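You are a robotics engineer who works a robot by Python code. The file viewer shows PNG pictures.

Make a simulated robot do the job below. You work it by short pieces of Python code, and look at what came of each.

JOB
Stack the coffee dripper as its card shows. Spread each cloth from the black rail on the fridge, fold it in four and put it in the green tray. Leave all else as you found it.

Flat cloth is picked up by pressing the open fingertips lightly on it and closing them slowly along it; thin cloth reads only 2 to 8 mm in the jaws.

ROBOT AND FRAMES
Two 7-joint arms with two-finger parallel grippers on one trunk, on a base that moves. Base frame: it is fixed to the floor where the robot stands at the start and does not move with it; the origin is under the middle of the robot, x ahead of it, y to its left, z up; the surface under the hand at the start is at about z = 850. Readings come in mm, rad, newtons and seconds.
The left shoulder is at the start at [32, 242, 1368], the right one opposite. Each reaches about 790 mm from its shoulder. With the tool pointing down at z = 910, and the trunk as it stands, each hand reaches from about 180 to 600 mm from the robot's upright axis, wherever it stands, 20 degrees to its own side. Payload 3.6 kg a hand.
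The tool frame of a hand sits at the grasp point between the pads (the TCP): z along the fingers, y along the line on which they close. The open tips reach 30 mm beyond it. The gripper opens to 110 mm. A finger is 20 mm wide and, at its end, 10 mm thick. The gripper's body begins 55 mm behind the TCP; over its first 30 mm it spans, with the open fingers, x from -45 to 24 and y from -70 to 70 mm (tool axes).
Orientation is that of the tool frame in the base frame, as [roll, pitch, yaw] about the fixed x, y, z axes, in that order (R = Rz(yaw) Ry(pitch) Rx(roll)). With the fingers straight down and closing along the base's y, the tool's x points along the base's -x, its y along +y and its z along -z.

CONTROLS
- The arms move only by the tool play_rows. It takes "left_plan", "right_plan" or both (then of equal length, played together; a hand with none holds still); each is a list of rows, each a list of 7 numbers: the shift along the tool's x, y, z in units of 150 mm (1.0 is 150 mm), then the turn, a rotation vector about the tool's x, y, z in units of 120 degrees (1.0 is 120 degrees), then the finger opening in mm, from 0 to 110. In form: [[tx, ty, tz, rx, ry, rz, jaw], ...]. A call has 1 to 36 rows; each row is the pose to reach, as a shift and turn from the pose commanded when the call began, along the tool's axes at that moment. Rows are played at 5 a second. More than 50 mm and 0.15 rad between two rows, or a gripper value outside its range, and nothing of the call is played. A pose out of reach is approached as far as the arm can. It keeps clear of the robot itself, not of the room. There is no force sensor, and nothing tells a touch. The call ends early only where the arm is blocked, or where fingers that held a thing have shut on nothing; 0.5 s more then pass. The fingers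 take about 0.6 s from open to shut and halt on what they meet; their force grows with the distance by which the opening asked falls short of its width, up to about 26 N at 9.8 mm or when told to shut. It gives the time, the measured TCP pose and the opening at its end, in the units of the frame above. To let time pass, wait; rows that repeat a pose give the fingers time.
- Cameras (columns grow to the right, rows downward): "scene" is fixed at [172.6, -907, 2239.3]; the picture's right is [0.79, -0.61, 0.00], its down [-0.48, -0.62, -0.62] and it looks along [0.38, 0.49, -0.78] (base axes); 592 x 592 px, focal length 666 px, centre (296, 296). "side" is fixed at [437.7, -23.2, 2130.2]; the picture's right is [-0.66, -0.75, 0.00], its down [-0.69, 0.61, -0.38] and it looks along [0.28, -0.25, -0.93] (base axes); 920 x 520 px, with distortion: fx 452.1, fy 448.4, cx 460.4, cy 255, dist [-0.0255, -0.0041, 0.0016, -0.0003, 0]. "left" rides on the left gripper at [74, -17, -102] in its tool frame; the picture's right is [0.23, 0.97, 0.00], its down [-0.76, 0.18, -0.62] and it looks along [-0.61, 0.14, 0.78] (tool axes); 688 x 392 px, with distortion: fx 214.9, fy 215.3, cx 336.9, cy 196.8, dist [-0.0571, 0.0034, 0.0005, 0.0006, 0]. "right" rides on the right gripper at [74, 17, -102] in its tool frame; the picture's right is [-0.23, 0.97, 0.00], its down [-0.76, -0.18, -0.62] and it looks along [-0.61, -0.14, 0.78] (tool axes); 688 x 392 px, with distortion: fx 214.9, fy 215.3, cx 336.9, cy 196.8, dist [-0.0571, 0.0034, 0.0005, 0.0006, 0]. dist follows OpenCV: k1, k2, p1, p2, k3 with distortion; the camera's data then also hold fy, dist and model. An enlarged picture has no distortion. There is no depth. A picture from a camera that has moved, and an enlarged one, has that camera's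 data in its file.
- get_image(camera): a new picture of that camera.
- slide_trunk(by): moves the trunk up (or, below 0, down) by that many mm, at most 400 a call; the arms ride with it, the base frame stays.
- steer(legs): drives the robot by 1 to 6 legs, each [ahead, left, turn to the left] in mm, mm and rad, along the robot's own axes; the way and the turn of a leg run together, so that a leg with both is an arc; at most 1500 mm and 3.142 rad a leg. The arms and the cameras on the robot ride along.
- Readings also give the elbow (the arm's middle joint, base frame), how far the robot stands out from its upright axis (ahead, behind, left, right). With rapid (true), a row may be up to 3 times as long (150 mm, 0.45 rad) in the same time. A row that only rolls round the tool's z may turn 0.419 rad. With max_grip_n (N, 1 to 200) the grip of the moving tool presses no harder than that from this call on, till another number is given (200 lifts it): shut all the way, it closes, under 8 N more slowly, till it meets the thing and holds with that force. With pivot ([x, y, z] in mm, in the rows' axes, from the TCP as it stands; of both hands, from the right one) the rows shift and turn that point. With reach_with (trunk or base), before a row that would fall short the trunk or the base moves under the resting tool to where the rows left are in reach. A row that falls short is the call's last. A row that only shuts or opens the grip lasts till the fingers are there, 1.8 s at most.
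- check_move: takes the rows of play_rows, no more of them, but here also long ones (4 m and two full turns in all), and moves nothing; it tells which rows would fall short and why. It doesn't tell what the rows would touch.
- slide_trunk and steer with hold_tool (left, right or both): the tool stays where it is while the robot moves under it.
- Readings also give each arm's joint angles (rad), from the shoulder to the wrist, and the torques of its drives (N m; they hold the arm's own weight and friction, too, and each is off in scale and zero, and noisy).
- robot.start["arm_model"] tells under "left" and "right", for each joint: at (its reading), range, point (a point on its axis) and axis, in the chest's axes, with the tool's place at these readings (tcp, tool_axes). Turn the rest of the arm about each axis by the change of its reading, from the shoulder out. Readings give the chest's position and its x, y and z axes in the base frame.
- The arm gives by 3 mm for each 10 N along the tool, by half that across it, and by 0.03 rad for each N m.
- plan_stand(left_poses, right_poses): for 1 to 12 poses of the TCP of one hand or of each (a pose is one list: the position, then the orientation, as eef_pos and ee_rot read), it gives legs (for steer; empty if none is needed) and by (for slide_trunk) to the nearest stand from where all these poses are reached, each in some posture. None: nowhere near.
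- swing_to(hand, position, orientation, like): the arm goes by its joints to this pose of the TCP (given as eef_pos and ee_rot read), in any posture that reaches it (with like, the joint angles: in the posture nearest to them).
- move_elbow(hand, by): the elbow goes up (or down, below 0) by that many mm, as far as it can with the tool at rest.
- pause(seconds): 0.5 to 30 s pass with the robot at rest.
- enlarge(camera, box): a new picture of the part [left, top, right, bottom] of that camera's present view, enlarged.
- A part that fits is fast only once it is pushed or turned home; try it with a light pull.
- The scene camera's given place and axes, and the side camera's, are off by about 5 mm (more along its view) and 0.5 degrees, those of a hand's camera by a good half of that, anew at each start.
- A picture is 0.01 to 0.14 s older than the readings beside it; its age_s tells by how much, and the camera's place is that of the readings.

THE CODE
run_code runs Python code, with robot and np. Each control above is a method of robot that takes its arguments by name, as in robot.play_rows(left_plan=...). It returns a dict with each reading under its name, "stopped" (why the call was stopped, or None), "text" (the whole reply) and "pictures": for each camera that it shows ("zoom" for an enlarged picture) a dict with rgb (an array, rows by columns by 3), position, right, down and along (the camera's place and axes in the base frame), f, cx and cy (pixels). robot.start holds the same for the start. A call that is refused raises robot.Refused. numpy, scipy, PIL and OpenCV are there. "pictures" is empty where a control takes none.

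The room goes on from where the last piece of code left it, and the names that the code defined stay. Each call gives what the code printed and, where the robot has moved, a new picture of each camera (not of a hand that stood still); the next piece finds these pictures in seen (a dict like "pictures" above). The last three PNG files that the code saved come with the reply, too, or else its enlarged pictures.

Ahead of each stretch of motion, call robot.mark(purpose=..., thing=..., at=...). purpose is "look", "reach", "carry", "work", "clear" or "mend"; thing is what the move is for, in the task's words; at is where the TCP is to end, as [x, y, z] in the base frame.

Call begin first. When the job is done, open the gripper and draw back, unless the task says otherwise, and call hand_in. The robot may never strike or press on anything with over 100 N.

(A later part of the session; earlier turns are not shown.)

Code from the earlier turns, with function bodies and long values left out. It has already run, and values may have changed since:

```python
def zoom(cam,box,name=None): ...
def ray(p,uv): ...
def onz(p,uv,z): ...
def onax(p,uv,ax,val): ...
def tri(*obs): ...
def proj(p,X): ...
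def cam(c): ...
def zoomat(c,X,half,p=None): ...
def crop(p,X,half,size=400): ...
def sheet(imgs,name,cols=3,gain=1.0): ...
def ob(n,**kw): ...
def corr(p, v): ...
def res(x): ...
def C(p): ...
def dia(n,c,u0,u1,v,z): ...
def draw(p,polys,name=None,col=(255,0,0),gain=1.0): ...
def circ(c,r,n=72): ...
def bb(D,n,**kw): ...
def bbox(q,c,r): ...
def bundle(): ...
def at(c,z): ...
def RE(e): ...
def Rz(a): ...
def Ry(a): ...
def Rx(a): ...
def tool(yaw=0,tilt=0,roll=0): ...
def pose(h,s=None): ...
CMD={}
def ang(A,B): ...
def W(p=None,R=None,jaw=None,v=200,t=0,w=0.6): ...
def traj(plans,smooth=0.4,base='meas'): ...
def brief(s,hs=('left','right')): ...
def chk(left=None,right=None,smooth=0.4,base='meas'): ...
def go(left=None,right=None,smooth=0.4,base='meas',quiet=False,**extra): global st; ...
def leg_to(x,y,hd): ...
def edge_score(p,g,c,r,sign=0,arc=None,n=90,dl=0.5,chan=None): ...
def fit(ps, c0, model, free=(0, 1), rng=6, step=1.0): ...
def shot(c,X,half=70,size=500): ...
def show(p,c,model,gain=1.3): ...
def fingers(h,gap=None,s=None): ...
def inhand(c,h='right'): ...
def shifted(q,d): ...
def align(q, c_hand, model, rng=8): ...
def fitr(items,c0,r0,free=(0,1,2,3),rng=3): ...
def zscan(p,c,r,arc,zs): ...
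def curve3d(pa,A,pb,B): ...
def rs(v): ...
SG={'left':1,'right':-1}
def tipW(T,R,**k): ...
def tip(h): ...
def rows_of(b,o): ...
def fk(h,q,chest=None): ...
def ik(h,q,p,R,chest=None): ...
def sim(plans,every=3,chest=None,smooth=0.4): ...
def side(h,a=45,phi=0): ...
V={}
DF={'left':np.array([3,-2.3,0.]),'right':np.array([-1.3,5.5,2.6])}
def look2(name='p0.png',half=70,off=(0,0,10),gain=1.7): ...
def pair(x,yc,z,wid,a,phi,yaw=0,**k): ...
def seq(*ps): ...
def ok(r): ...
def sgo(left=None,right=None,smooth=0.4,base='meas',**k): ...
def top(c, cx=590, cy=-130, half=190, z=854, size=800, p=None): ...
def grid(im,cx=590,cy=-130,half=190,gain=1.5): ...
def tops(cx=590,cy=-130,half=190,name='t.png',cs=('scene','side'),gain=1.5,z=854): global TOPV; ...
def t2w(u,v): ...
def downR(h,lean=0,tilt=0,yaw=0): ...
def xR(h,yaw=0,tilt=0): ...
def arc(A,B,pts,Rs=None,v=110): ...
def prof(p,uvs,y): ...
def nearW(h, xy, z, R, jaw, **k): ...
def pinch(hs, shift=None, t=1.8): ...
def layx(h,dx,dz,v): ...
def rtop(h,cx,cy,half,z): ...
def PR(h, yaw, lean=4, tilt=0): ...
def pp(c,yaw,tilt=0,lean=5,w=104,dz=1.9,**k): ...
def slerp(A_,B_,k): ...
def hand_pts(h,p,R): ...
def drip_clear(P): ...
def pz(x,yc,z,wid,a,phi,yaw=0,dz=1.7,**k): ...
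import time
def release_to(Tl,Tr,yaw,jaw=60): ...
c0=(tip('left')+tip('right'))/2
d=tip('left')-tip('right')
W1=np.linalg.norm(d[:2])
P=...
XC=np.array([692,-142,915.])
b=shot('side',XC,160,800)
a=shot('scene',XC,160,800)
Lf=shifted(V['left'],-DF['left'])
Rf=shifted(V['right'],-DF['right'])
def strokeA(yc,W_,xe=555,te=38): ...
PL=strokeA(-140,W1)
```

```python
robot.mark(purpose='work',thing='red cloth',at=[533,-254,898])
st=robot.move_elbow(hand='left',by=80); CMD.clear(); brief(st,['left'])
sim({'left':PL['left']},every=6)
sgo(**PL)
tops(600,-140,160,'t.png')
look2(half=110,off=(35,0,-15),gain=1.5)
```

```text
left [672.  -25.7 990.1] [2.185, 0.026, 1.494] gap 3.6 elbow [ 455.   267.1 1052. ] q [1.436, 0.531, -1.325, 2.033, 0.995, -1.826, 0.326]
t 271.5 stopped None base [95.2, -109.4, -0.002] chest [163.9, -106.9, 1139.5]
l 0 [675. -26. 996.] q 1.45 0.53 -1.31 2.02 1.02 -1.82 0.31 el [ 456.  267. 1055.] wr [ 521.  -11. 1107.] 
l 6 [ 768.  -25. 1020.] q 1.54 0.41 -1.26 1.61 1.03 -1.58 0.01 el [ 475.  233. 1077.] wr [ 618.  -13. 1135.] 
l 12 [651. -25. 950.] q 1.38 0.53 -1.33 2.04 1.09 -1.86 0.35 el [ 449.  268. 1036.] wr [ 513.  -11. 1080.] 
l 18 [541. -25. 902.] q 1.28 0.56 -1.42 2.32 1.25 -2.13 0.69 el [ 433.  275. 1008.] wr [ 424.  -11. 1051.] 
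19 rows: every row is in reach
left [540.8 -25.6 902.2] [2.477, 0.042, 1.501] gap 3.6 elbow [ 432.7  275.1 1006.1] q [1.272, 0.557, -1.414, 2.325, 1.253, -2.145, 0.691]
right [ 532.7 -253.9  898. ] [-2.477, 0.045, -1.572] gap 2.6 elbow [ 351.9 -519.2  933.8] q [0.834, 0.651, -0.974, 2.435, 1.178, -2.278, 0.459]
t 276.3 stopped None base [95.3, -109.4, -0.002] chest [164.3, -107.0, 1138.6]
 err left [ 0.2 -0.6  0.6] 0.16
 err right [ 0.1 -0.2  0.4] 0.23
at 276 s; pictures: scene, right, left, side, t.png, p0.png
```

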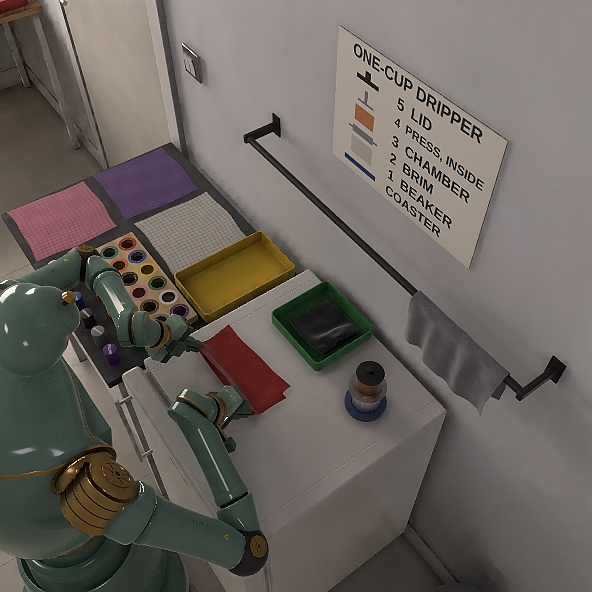

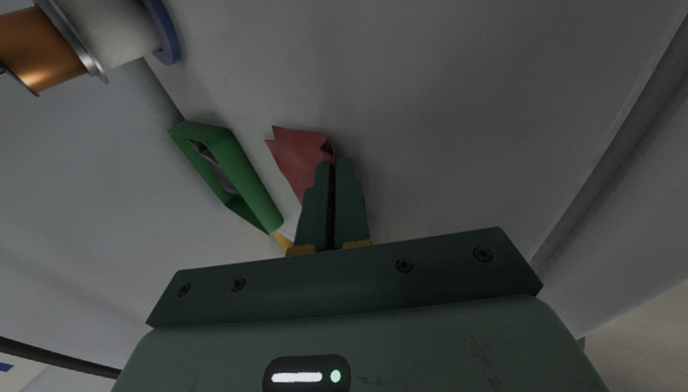

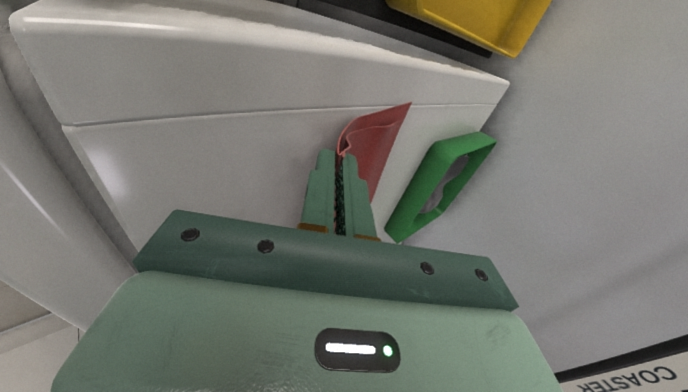

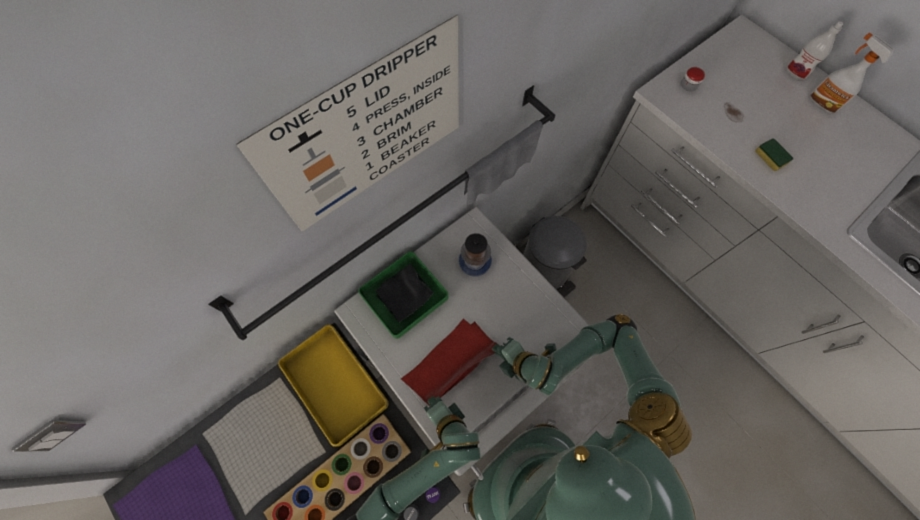

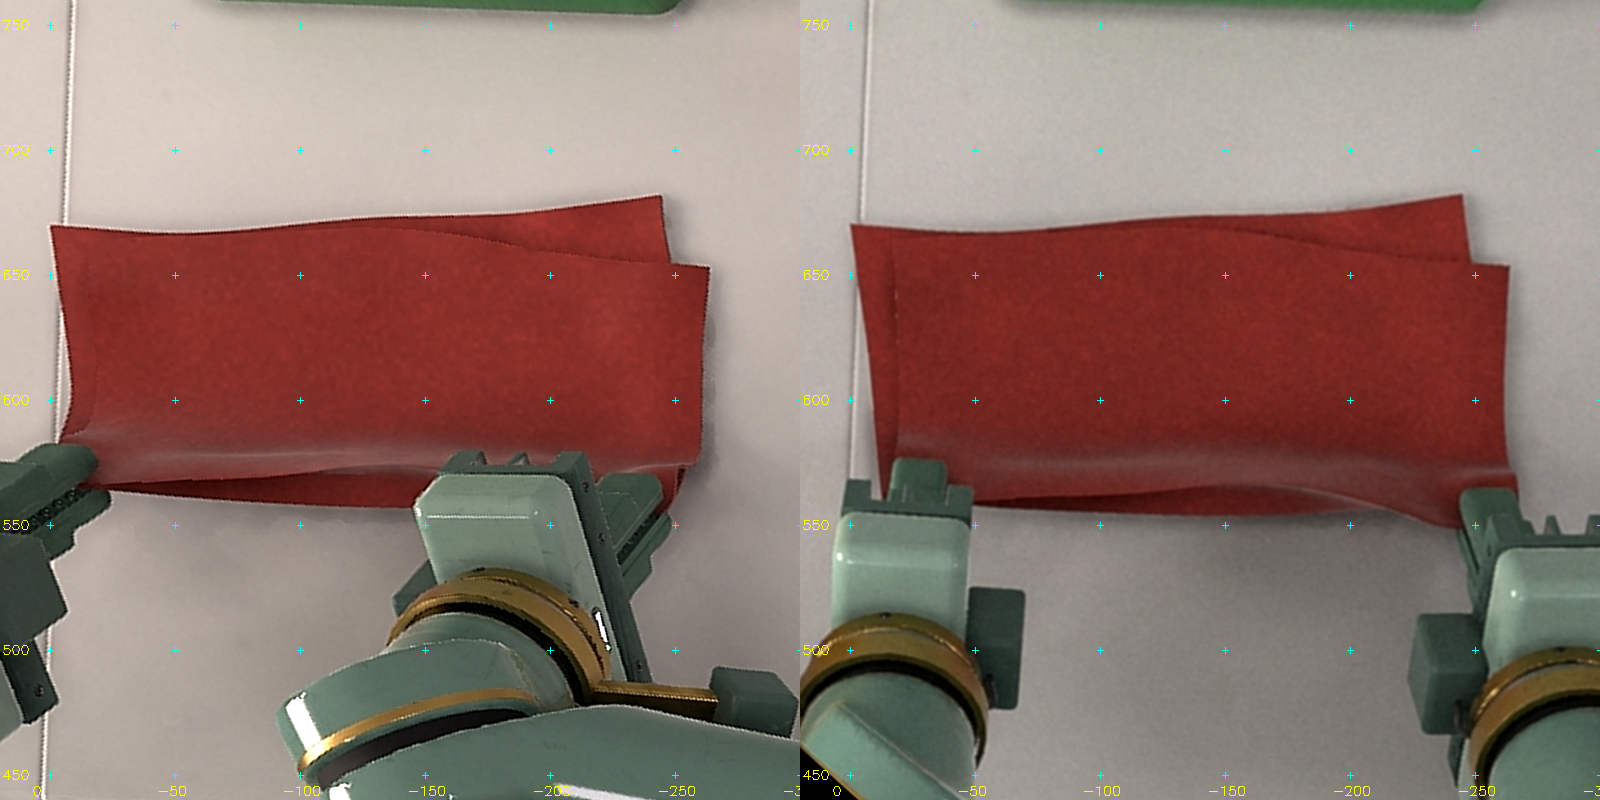

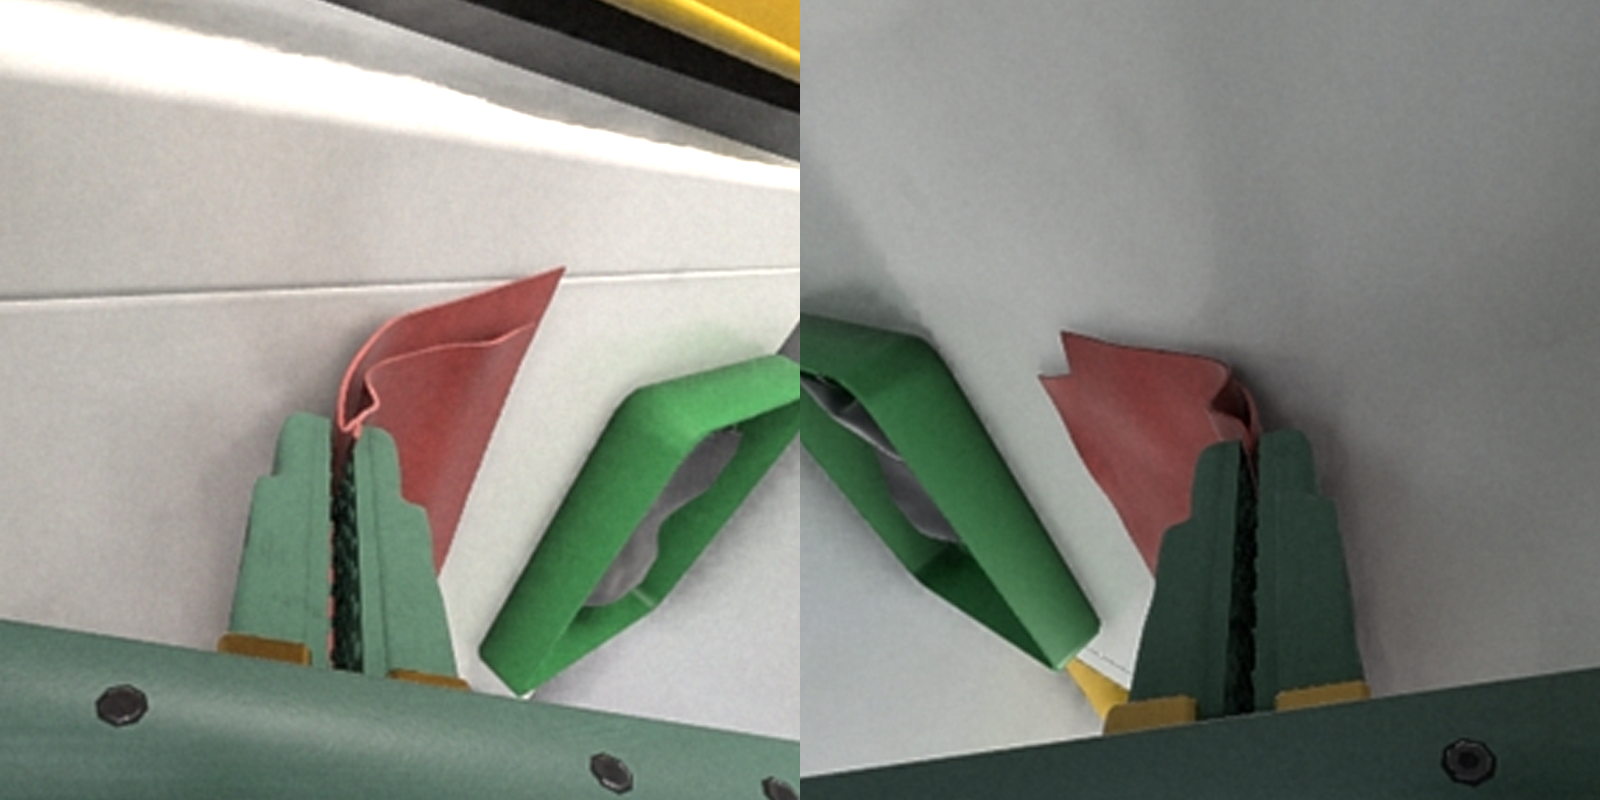

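```python
P=seq(pp([549,-140,880],-2,38,3,W1+4,2,jaw=20,t=0.5),pp([524,-140,905],-2,36,3,W1+24,2,jaw=24,v=90),pp([530,-140,935],-2,22,3,W1+36,2,jaw=36,v=120))
P['right'].append(tipW([618,-264,890],PR('right',-2,2),jaw=50,v=130))
P['left'].append(tipW([620,-5,925],PR('left',-15,3),jaw=55,v=130))
robot.mark(purpose='clear',thing='red cloth',at=[618,-265,920])
sgo(**P)
tops(600,-140,160,'t.png')
sheet([rtop('left',600,-100,130,853.5),rtop('right',600,-190,130,850)],'p0.png',2,0.9)
V['right']=shot('right',np.array([600,-255,855.]),95,900); V['left']=shot('left',np.array([600,-15,856.]),95,900)
sheet([V['left']['rgb'],V['right']['rgb']],'p1.png',2,1.7)
```

```text
13 rows: right hand would fall short: row 5, 6 (row 5: joint 4 at its end (1 is at the shoulder); short by 6.0 mm and 0.0 rad; another posture of the arm reaches the last pose; with reach_with the robot looks for a place from which the rows are in reach)
Traceback (most recent call last):
  File "code119", line 5, in <module>
    sgo(**P)
    ~~~^^^^^
  File "code57", line 6, in sgo
    if not ok(r): raise RuntimeError('not in reach')
                  ^^^^^^^^^^^^^^^^^^^^^^^^^^^^^^^^^^
RuntimeError: not in reach
at 276 s; pictures: scene, side
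```

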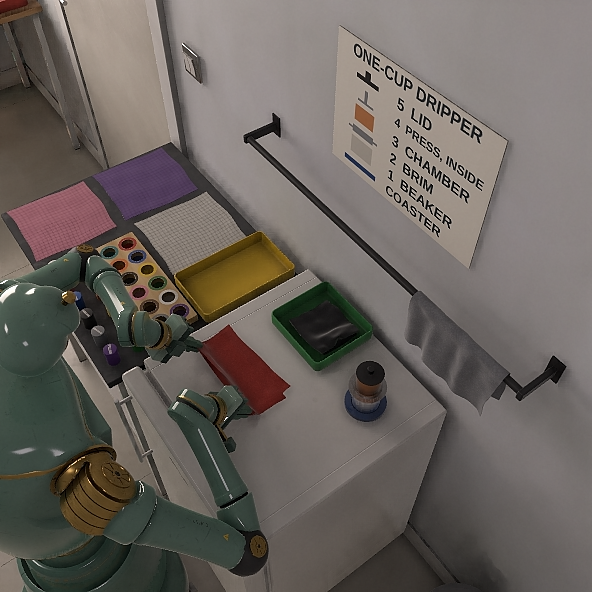

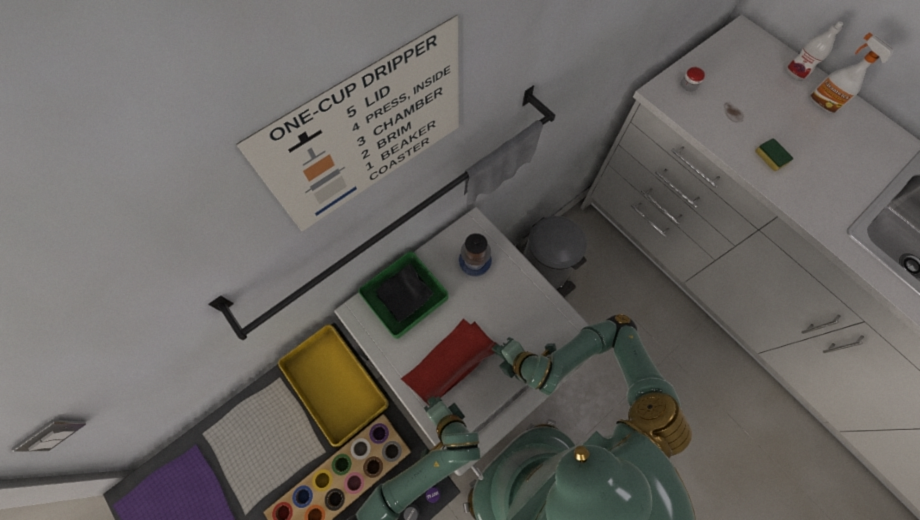

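```python
P=seq(pp([550,-140,880],-2,37,3,W1+4,2,jaw=20,t=0.5),pp([530,-140,904],-2,27,3,W1+30,2,jaw=24,v=80),pp([540,-140,932],-2,15,3,W1+40,2,jaw=36,v=120))
P['right'].append(tipW([618,-264,890],PR('right',-2,2),jaw=50,v=130))
P['left'].append(tipW([620,-5,925],PR('left',-15,3),jaw=55,v=130))
sgo(**P)
tops(600,-140,160,'t.png')
sheet([rtop('left',600,-100,130,853.5),rtop('right',600,-190,130,850)],'p0.png',2,0.9)
V['right']=shot('right',np.array([600,-255,855.]),95,900); V['left']=shot('left',np.array([600,-15,856.]),95,900)
sheet([V['left']['rgb'],V['right']['rgb']],'p1.png',2,1.7)
```

```text
13 rows: every row is in reach
left [620.8  -3.  954.1] [-3.136, 0.054, 1.311] gap 54.0 elbow [ 471.   244.  1077.9] q [1.529, 0.447, -1.213, 1.609, 2.204, -2.243, 0.082]
right [ 617.8 -265.3  919.8] [3.138, 0.035, -1.602] gap 49.9 elbow [ 441.  -481.9 1019.9] q [1.285, 0.515, -0.977, 1.686, 2.138, -2.447, 0.382]
t 279.2 stopped None base [95.2, -109.4, -0.002] chest [164.1, -107.0, 1139.9]
 err left [ 0.4  0.5 -0.9] 0.35
 err right [-0.2 -0.3 -0.2] 0.3
at 279 s; pictures: scene, right, left, side, t.png, p0.png, p1.png
```

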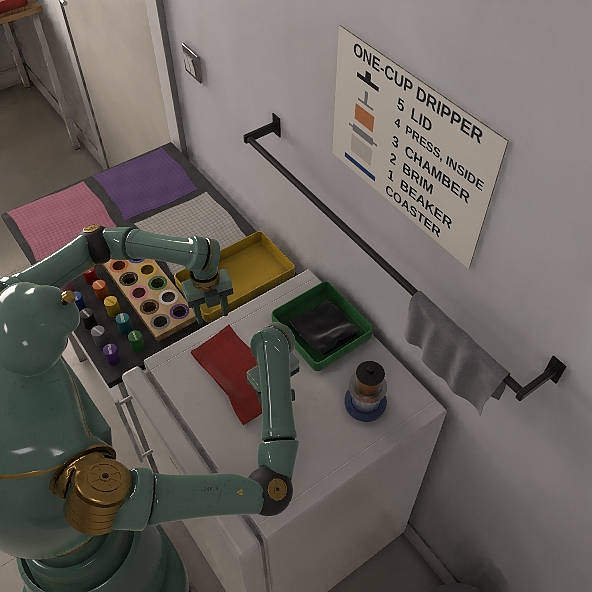

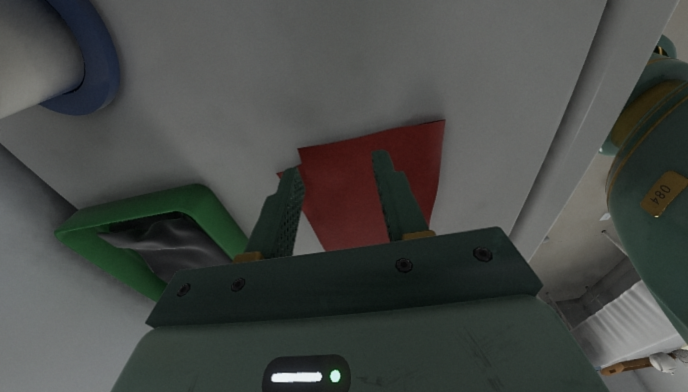

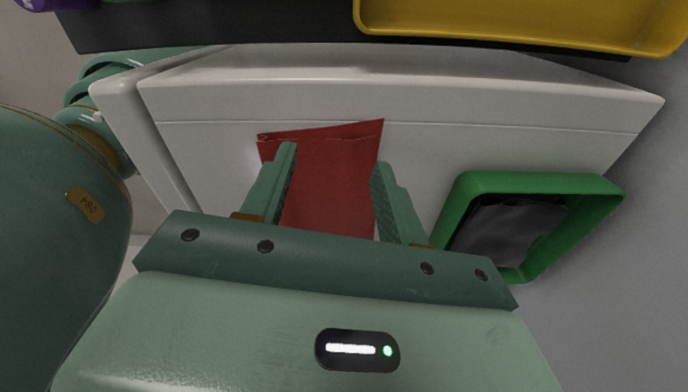

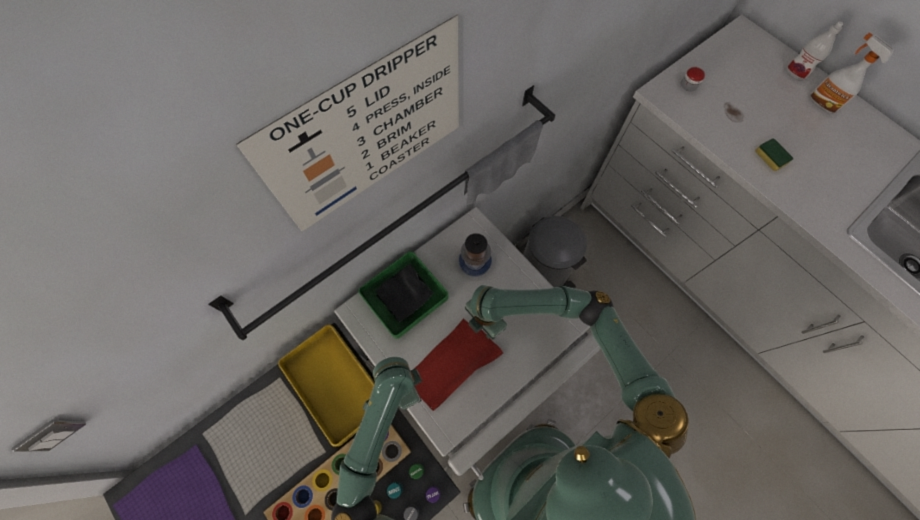

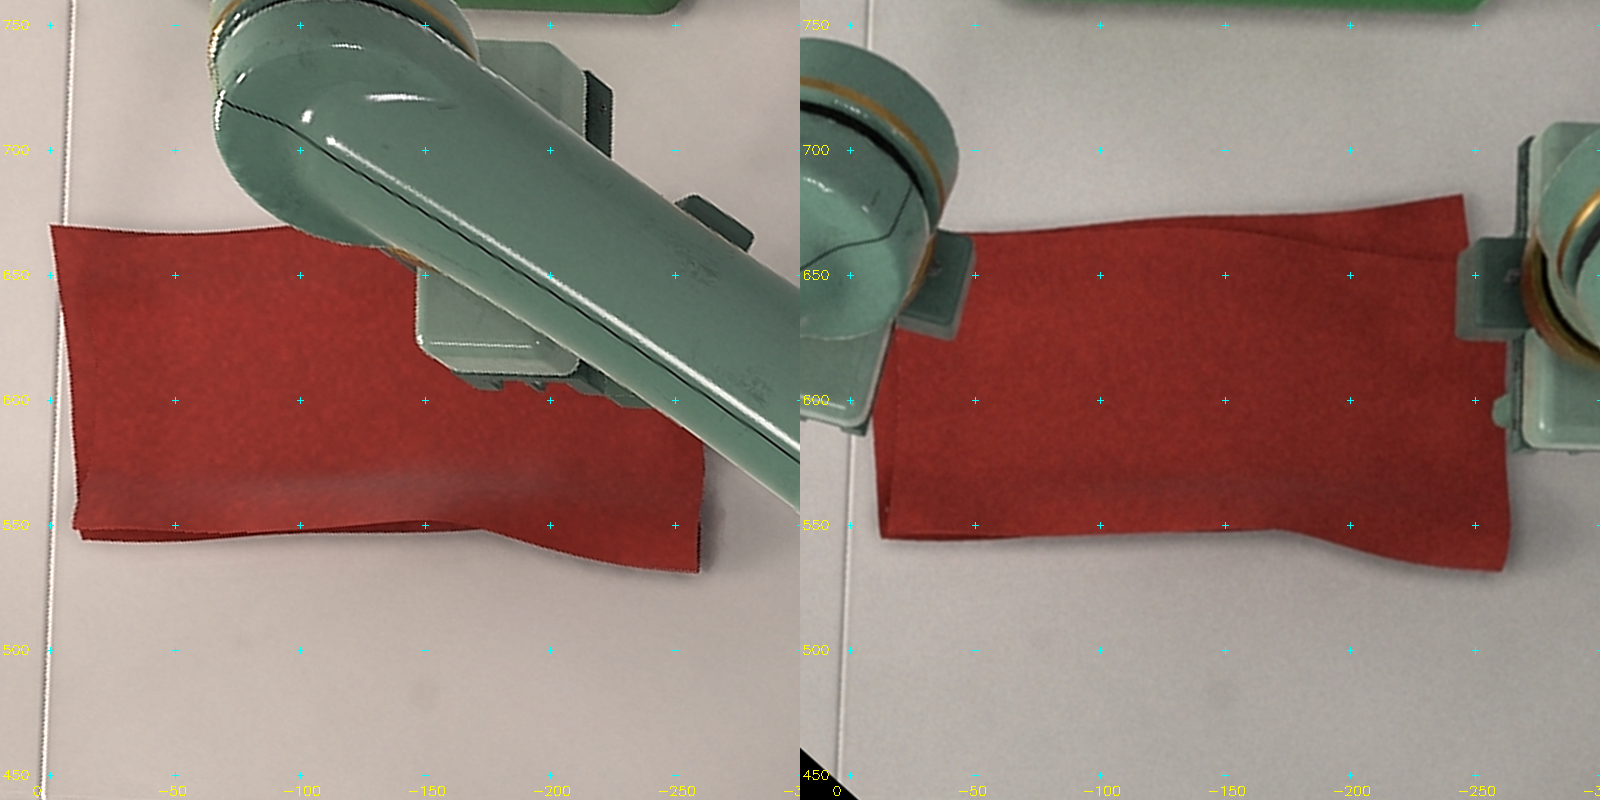

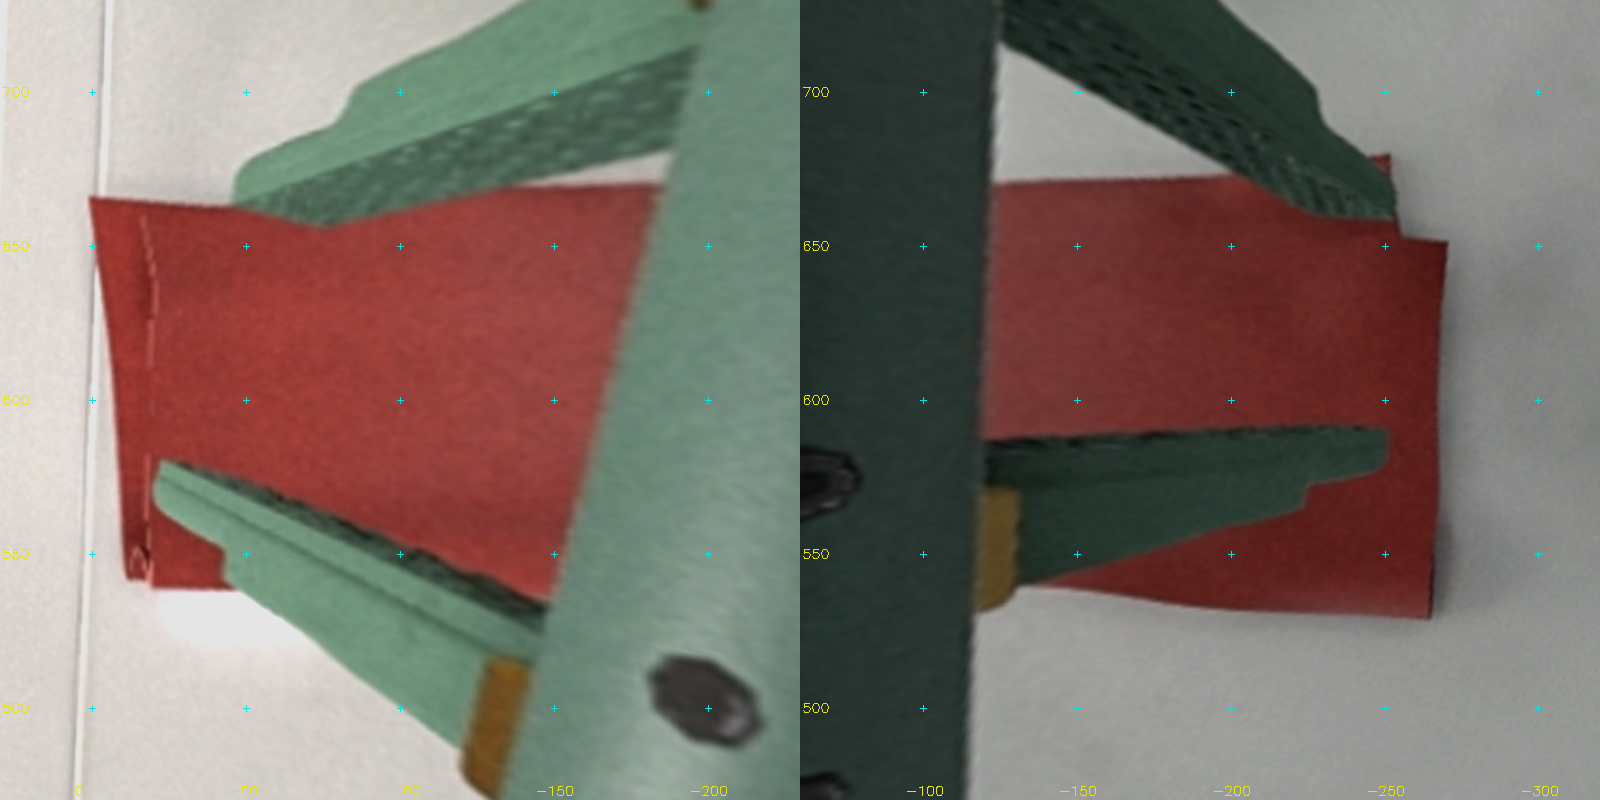

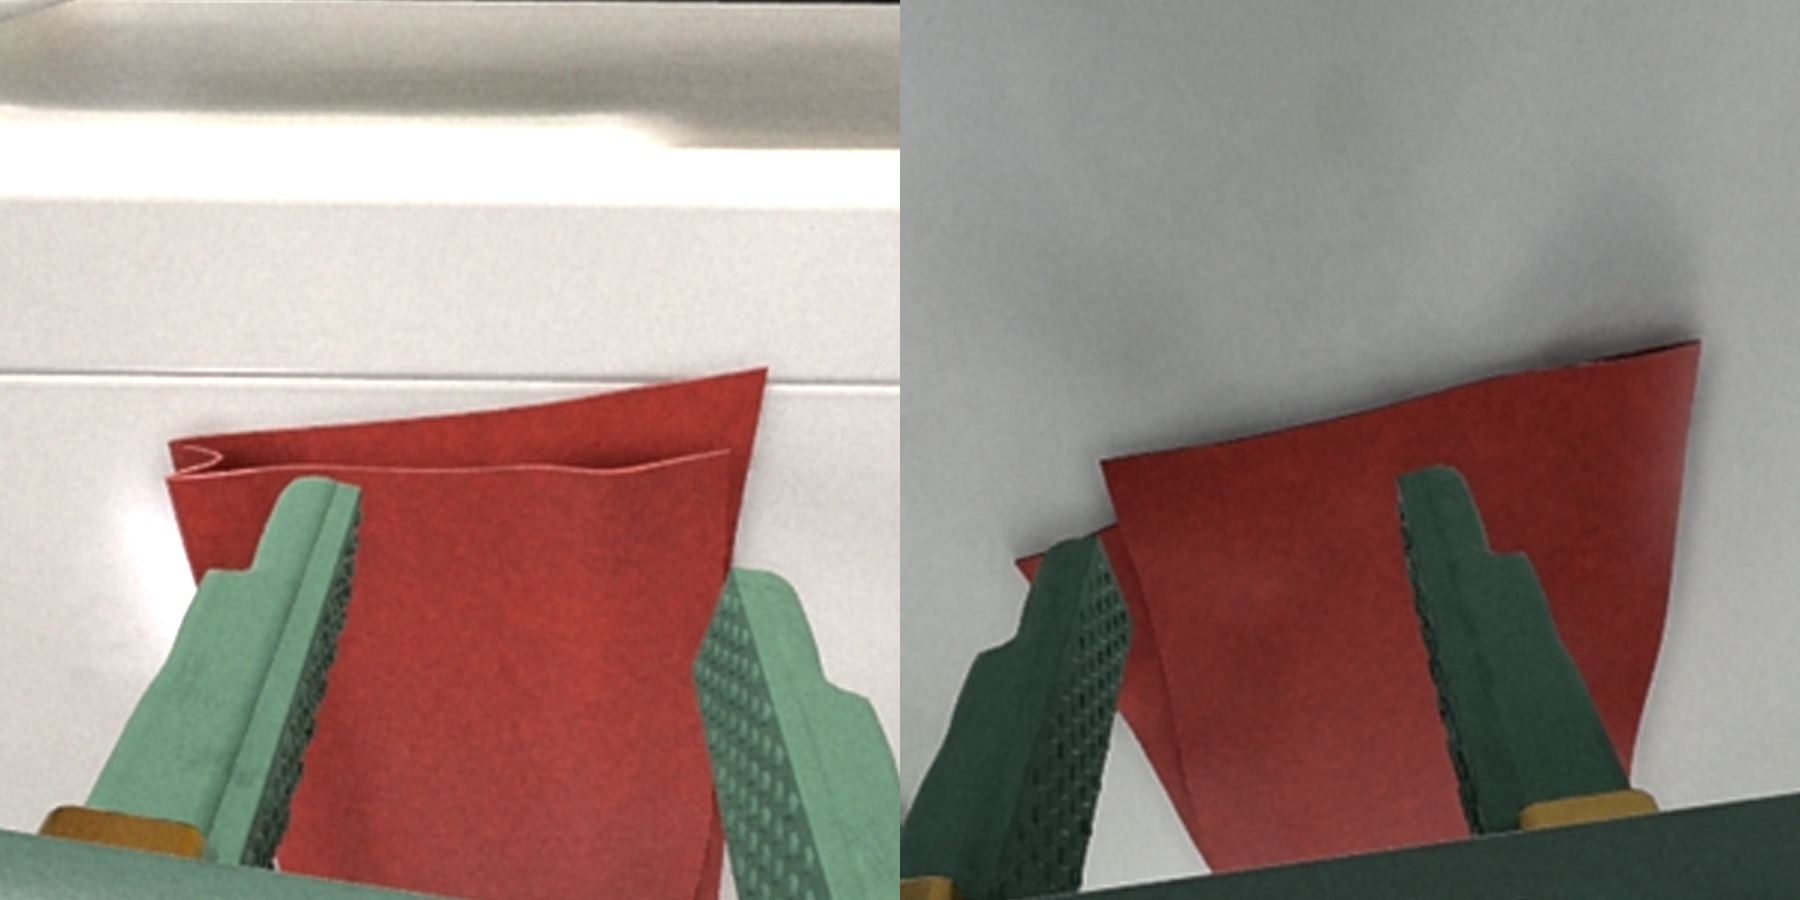

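```python
RL=PR('left',3,-0.5); RR=PR('right',0,-0.5)
TL=np.array([624,-7.0,851.8]); TR=np.array([616,-267.5,846.8])
robot.mark(purpose='mend',thing='red cloth',at=[642,-264,877])
go(left=[tipW(TL+[0,0,9],RL,jaw=52,v=130),tipW(TL,RL,v=30)],right=[tipW(TR+[0,0,9],RR,jaw=46,v=90),tipW(TR,RR,v=30)],smooth=0.2)
e={h:(pose(h)[0]-CMD[h][0])[2] for h in SG}; print(e)
if all(1.2<e[h]<4.5 for h in SG):
    go(right=[tipW(TR+[27,3,0],RR,v=25)],smooth=0.2,base='cmd')
tops(600,-140,160,'t.png')
V['right']=shot('right',np.array([615,-255,855.]),95,900); V['left']=shot('left',np.array([600,-15,856.]),95,900)
sheet([V['left']['rgb'],V['right']['rgb']],'p1.png',2,1.7)
```

```text
left [624.1  -8.1 883.7] [3.138, -0.003, 1.622] gap 50.9 elbow [ 465.8  232.1 1042.2] q [1.415, 0.408, -1.272, 1.567, 1.974, -2.128, 0.302]
right [ 616.1 -266.6  878.8] [-3.14, -0.009, -1.576] gap 45.8 elbow [ 430.9 -473.   990. ] q [1.178, 0.482, -0.953, 1.669, 1.998, -2.447, 0.312]
t 281.0 stopped None base [95.2, -109.4, -0.002] chest [163.5, -106.7, 1139.2]
 err left [ 0.1 -0.8  1.9] 0.39
 err right [0.1 0.6 2. ] 0.31
{'left': np.float64(1.9011423080750092), 'right': np.float64(2.001142308074918)}
right [ 642.8 -264.2  878.3] [3.14, -0.009, -1.576] gap 46.1 elbow [ 440.  -454.9  993. ] q [1.201, 0.417, -0.927, 1.529, 1.948, -2.438, 0.218]
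t 282.7 stopped None base [95.2, -109.4, -0.002] chest [163.5, -106.6, 1139.1]
 err right [-0.2  0.   1.5] 0.31
at 283 s; pictures: scene, right, left, side, t.png, p1.png
```

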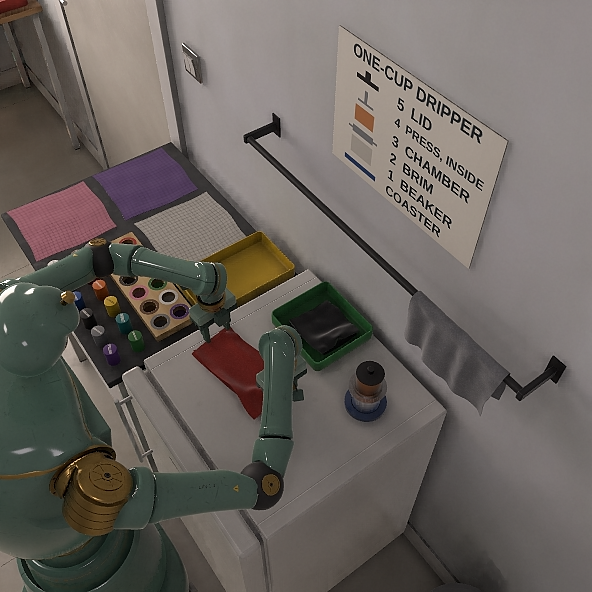

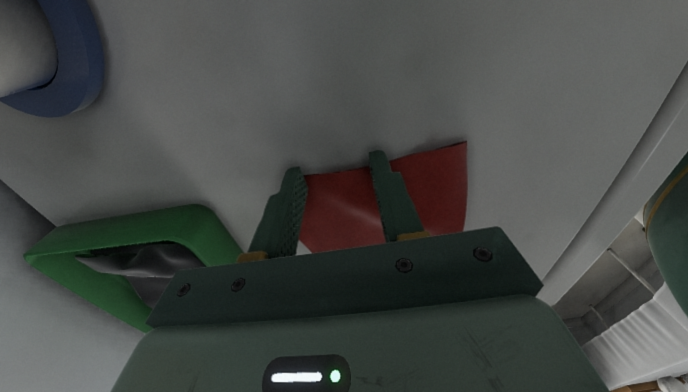

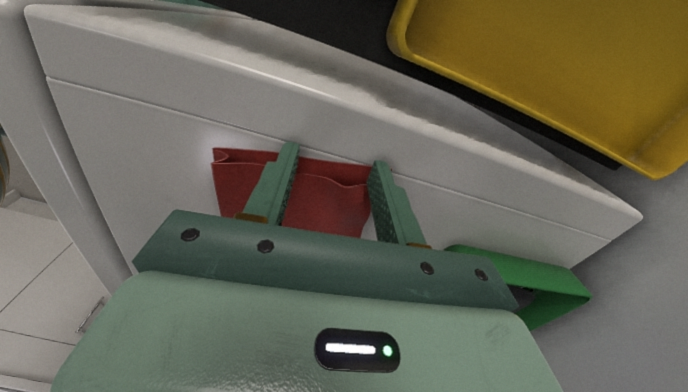

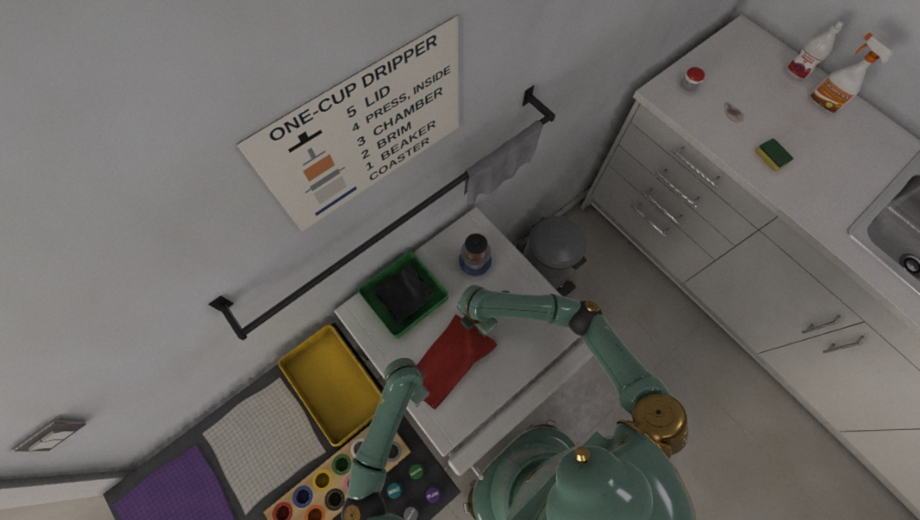

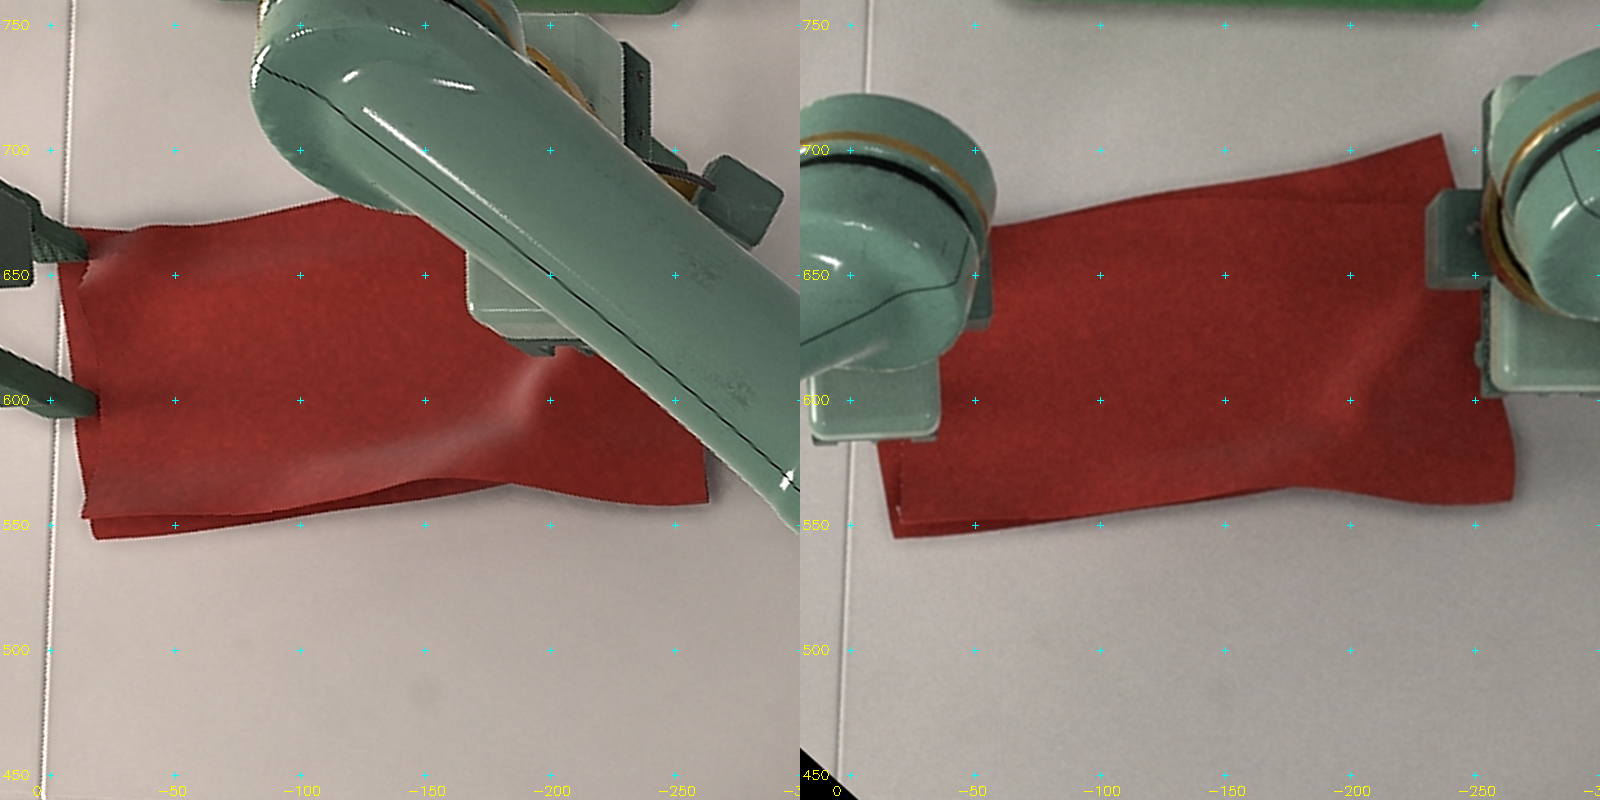

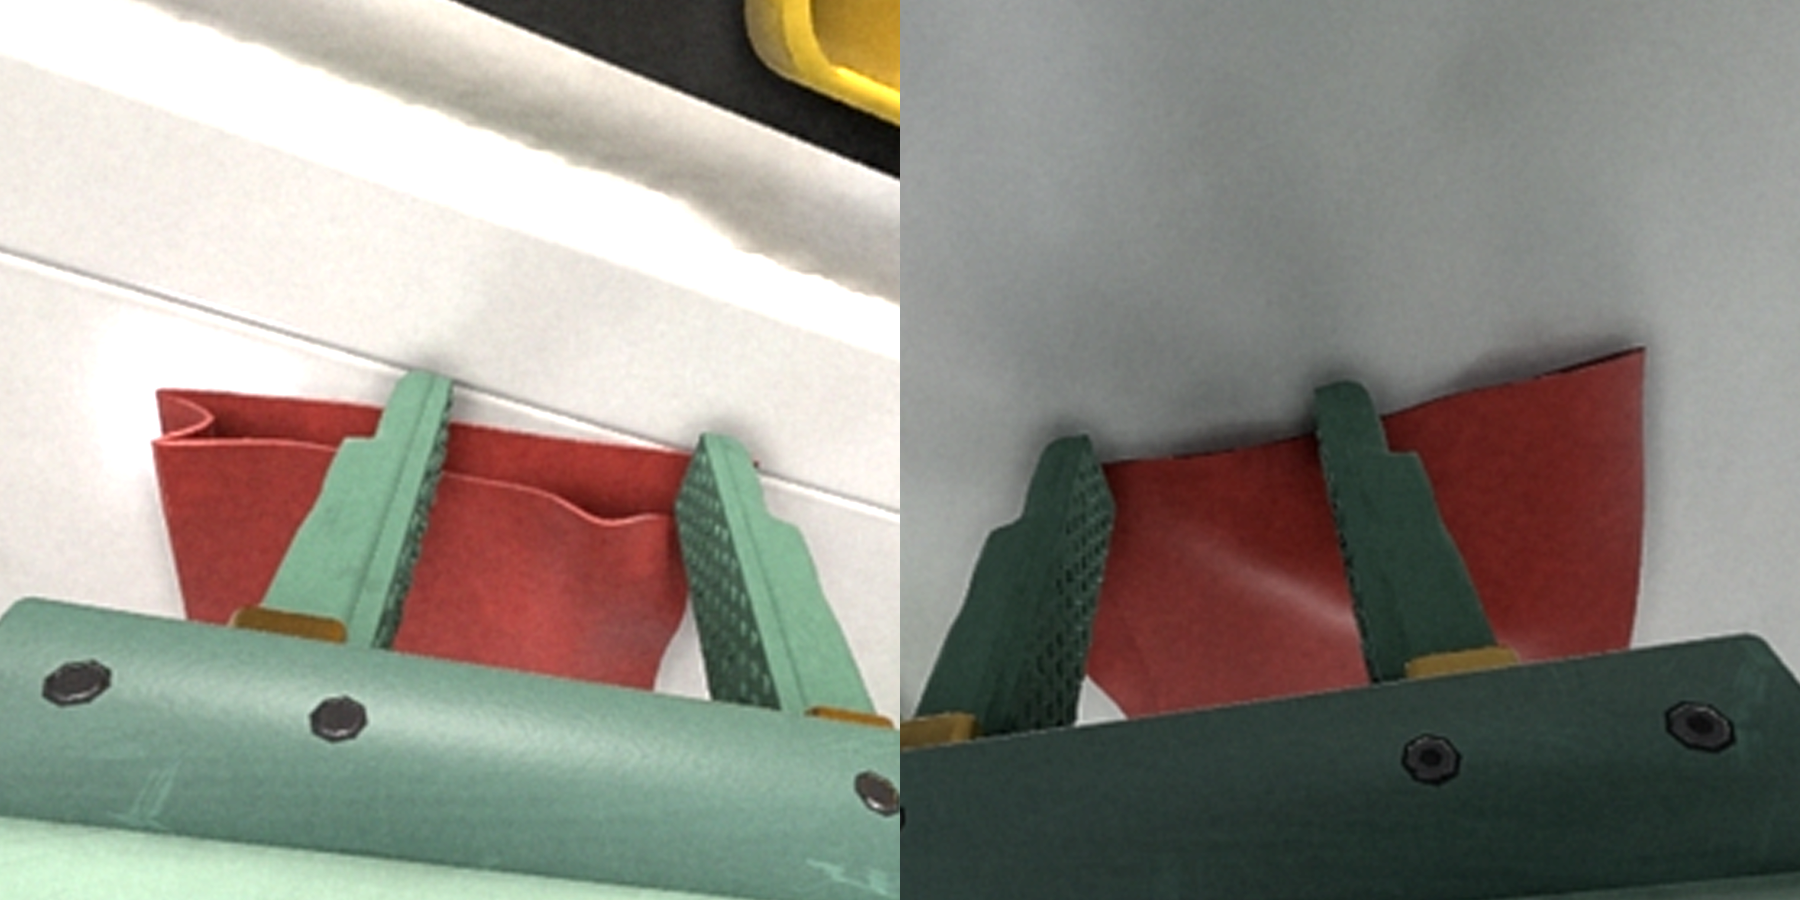

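```python
T0=CMD['right'][0]+30*CMD['right'][1][:,2]
go(right=[tipW(T0+[-22,-2,-0.3],RR,jaw=0,t=1.6)],smooth=0,base='cmd')
if st['right_finger_gap']>1.0:
    go(right=[tipW([612,-266,885],RR,v=70),tipW([590,-265,912],RR,v=70),tipW([574,-264,929],RR,v=60)],smooth=0.2,base='cmd')
print(tip('right'))
V['right']=shot('right',np.array([590,-255,875.]),95,800)
a=shot('scene',np.array([590,-200,870.]),130,800); b=shot('side',np.array([610,-160,870.]),150,800); V['left']=shot('left',np.array([590,-120,860.]),120,800)
sheet([a['rgb'],b['rgb'],V['left']['rgb'],V['right']['rgb']],'p1.png',2,1.6)
```

```text
right [ 621.6 -265.4  878.8] [-3.138, -0.012, -1.576] gap 9.4 elbow [ 433.1 -470.   993. ] q [1.192, 0.473, -0.963, 1.644, 1.984, -2.431, 0.29]
t 284.7 stopped None base [95.2, -109.4, -0.002] chest [163.6, -106.7, 1139.1]
 err right [0.6 0.8 2.3] 0.41
right [ 573.9 -263.4  958.8] [-3.138, -0.011, -1.576] gap 9.4 elbow [ 444.  -507.2 1066.9] q [1.464, 0.613, -1.147, 1.885, 2.316, -2.41, 0.543]
t 287.0 stopped None base [95.2, -109.4, -0.002] chest [163.9, -106.8, 1139.1]
 err right [-0.1  0.3 -0.2] 0.38
[ 574.  -263.7  928.8]
at 287 s; pictures: scene, right, side, p1.png
```

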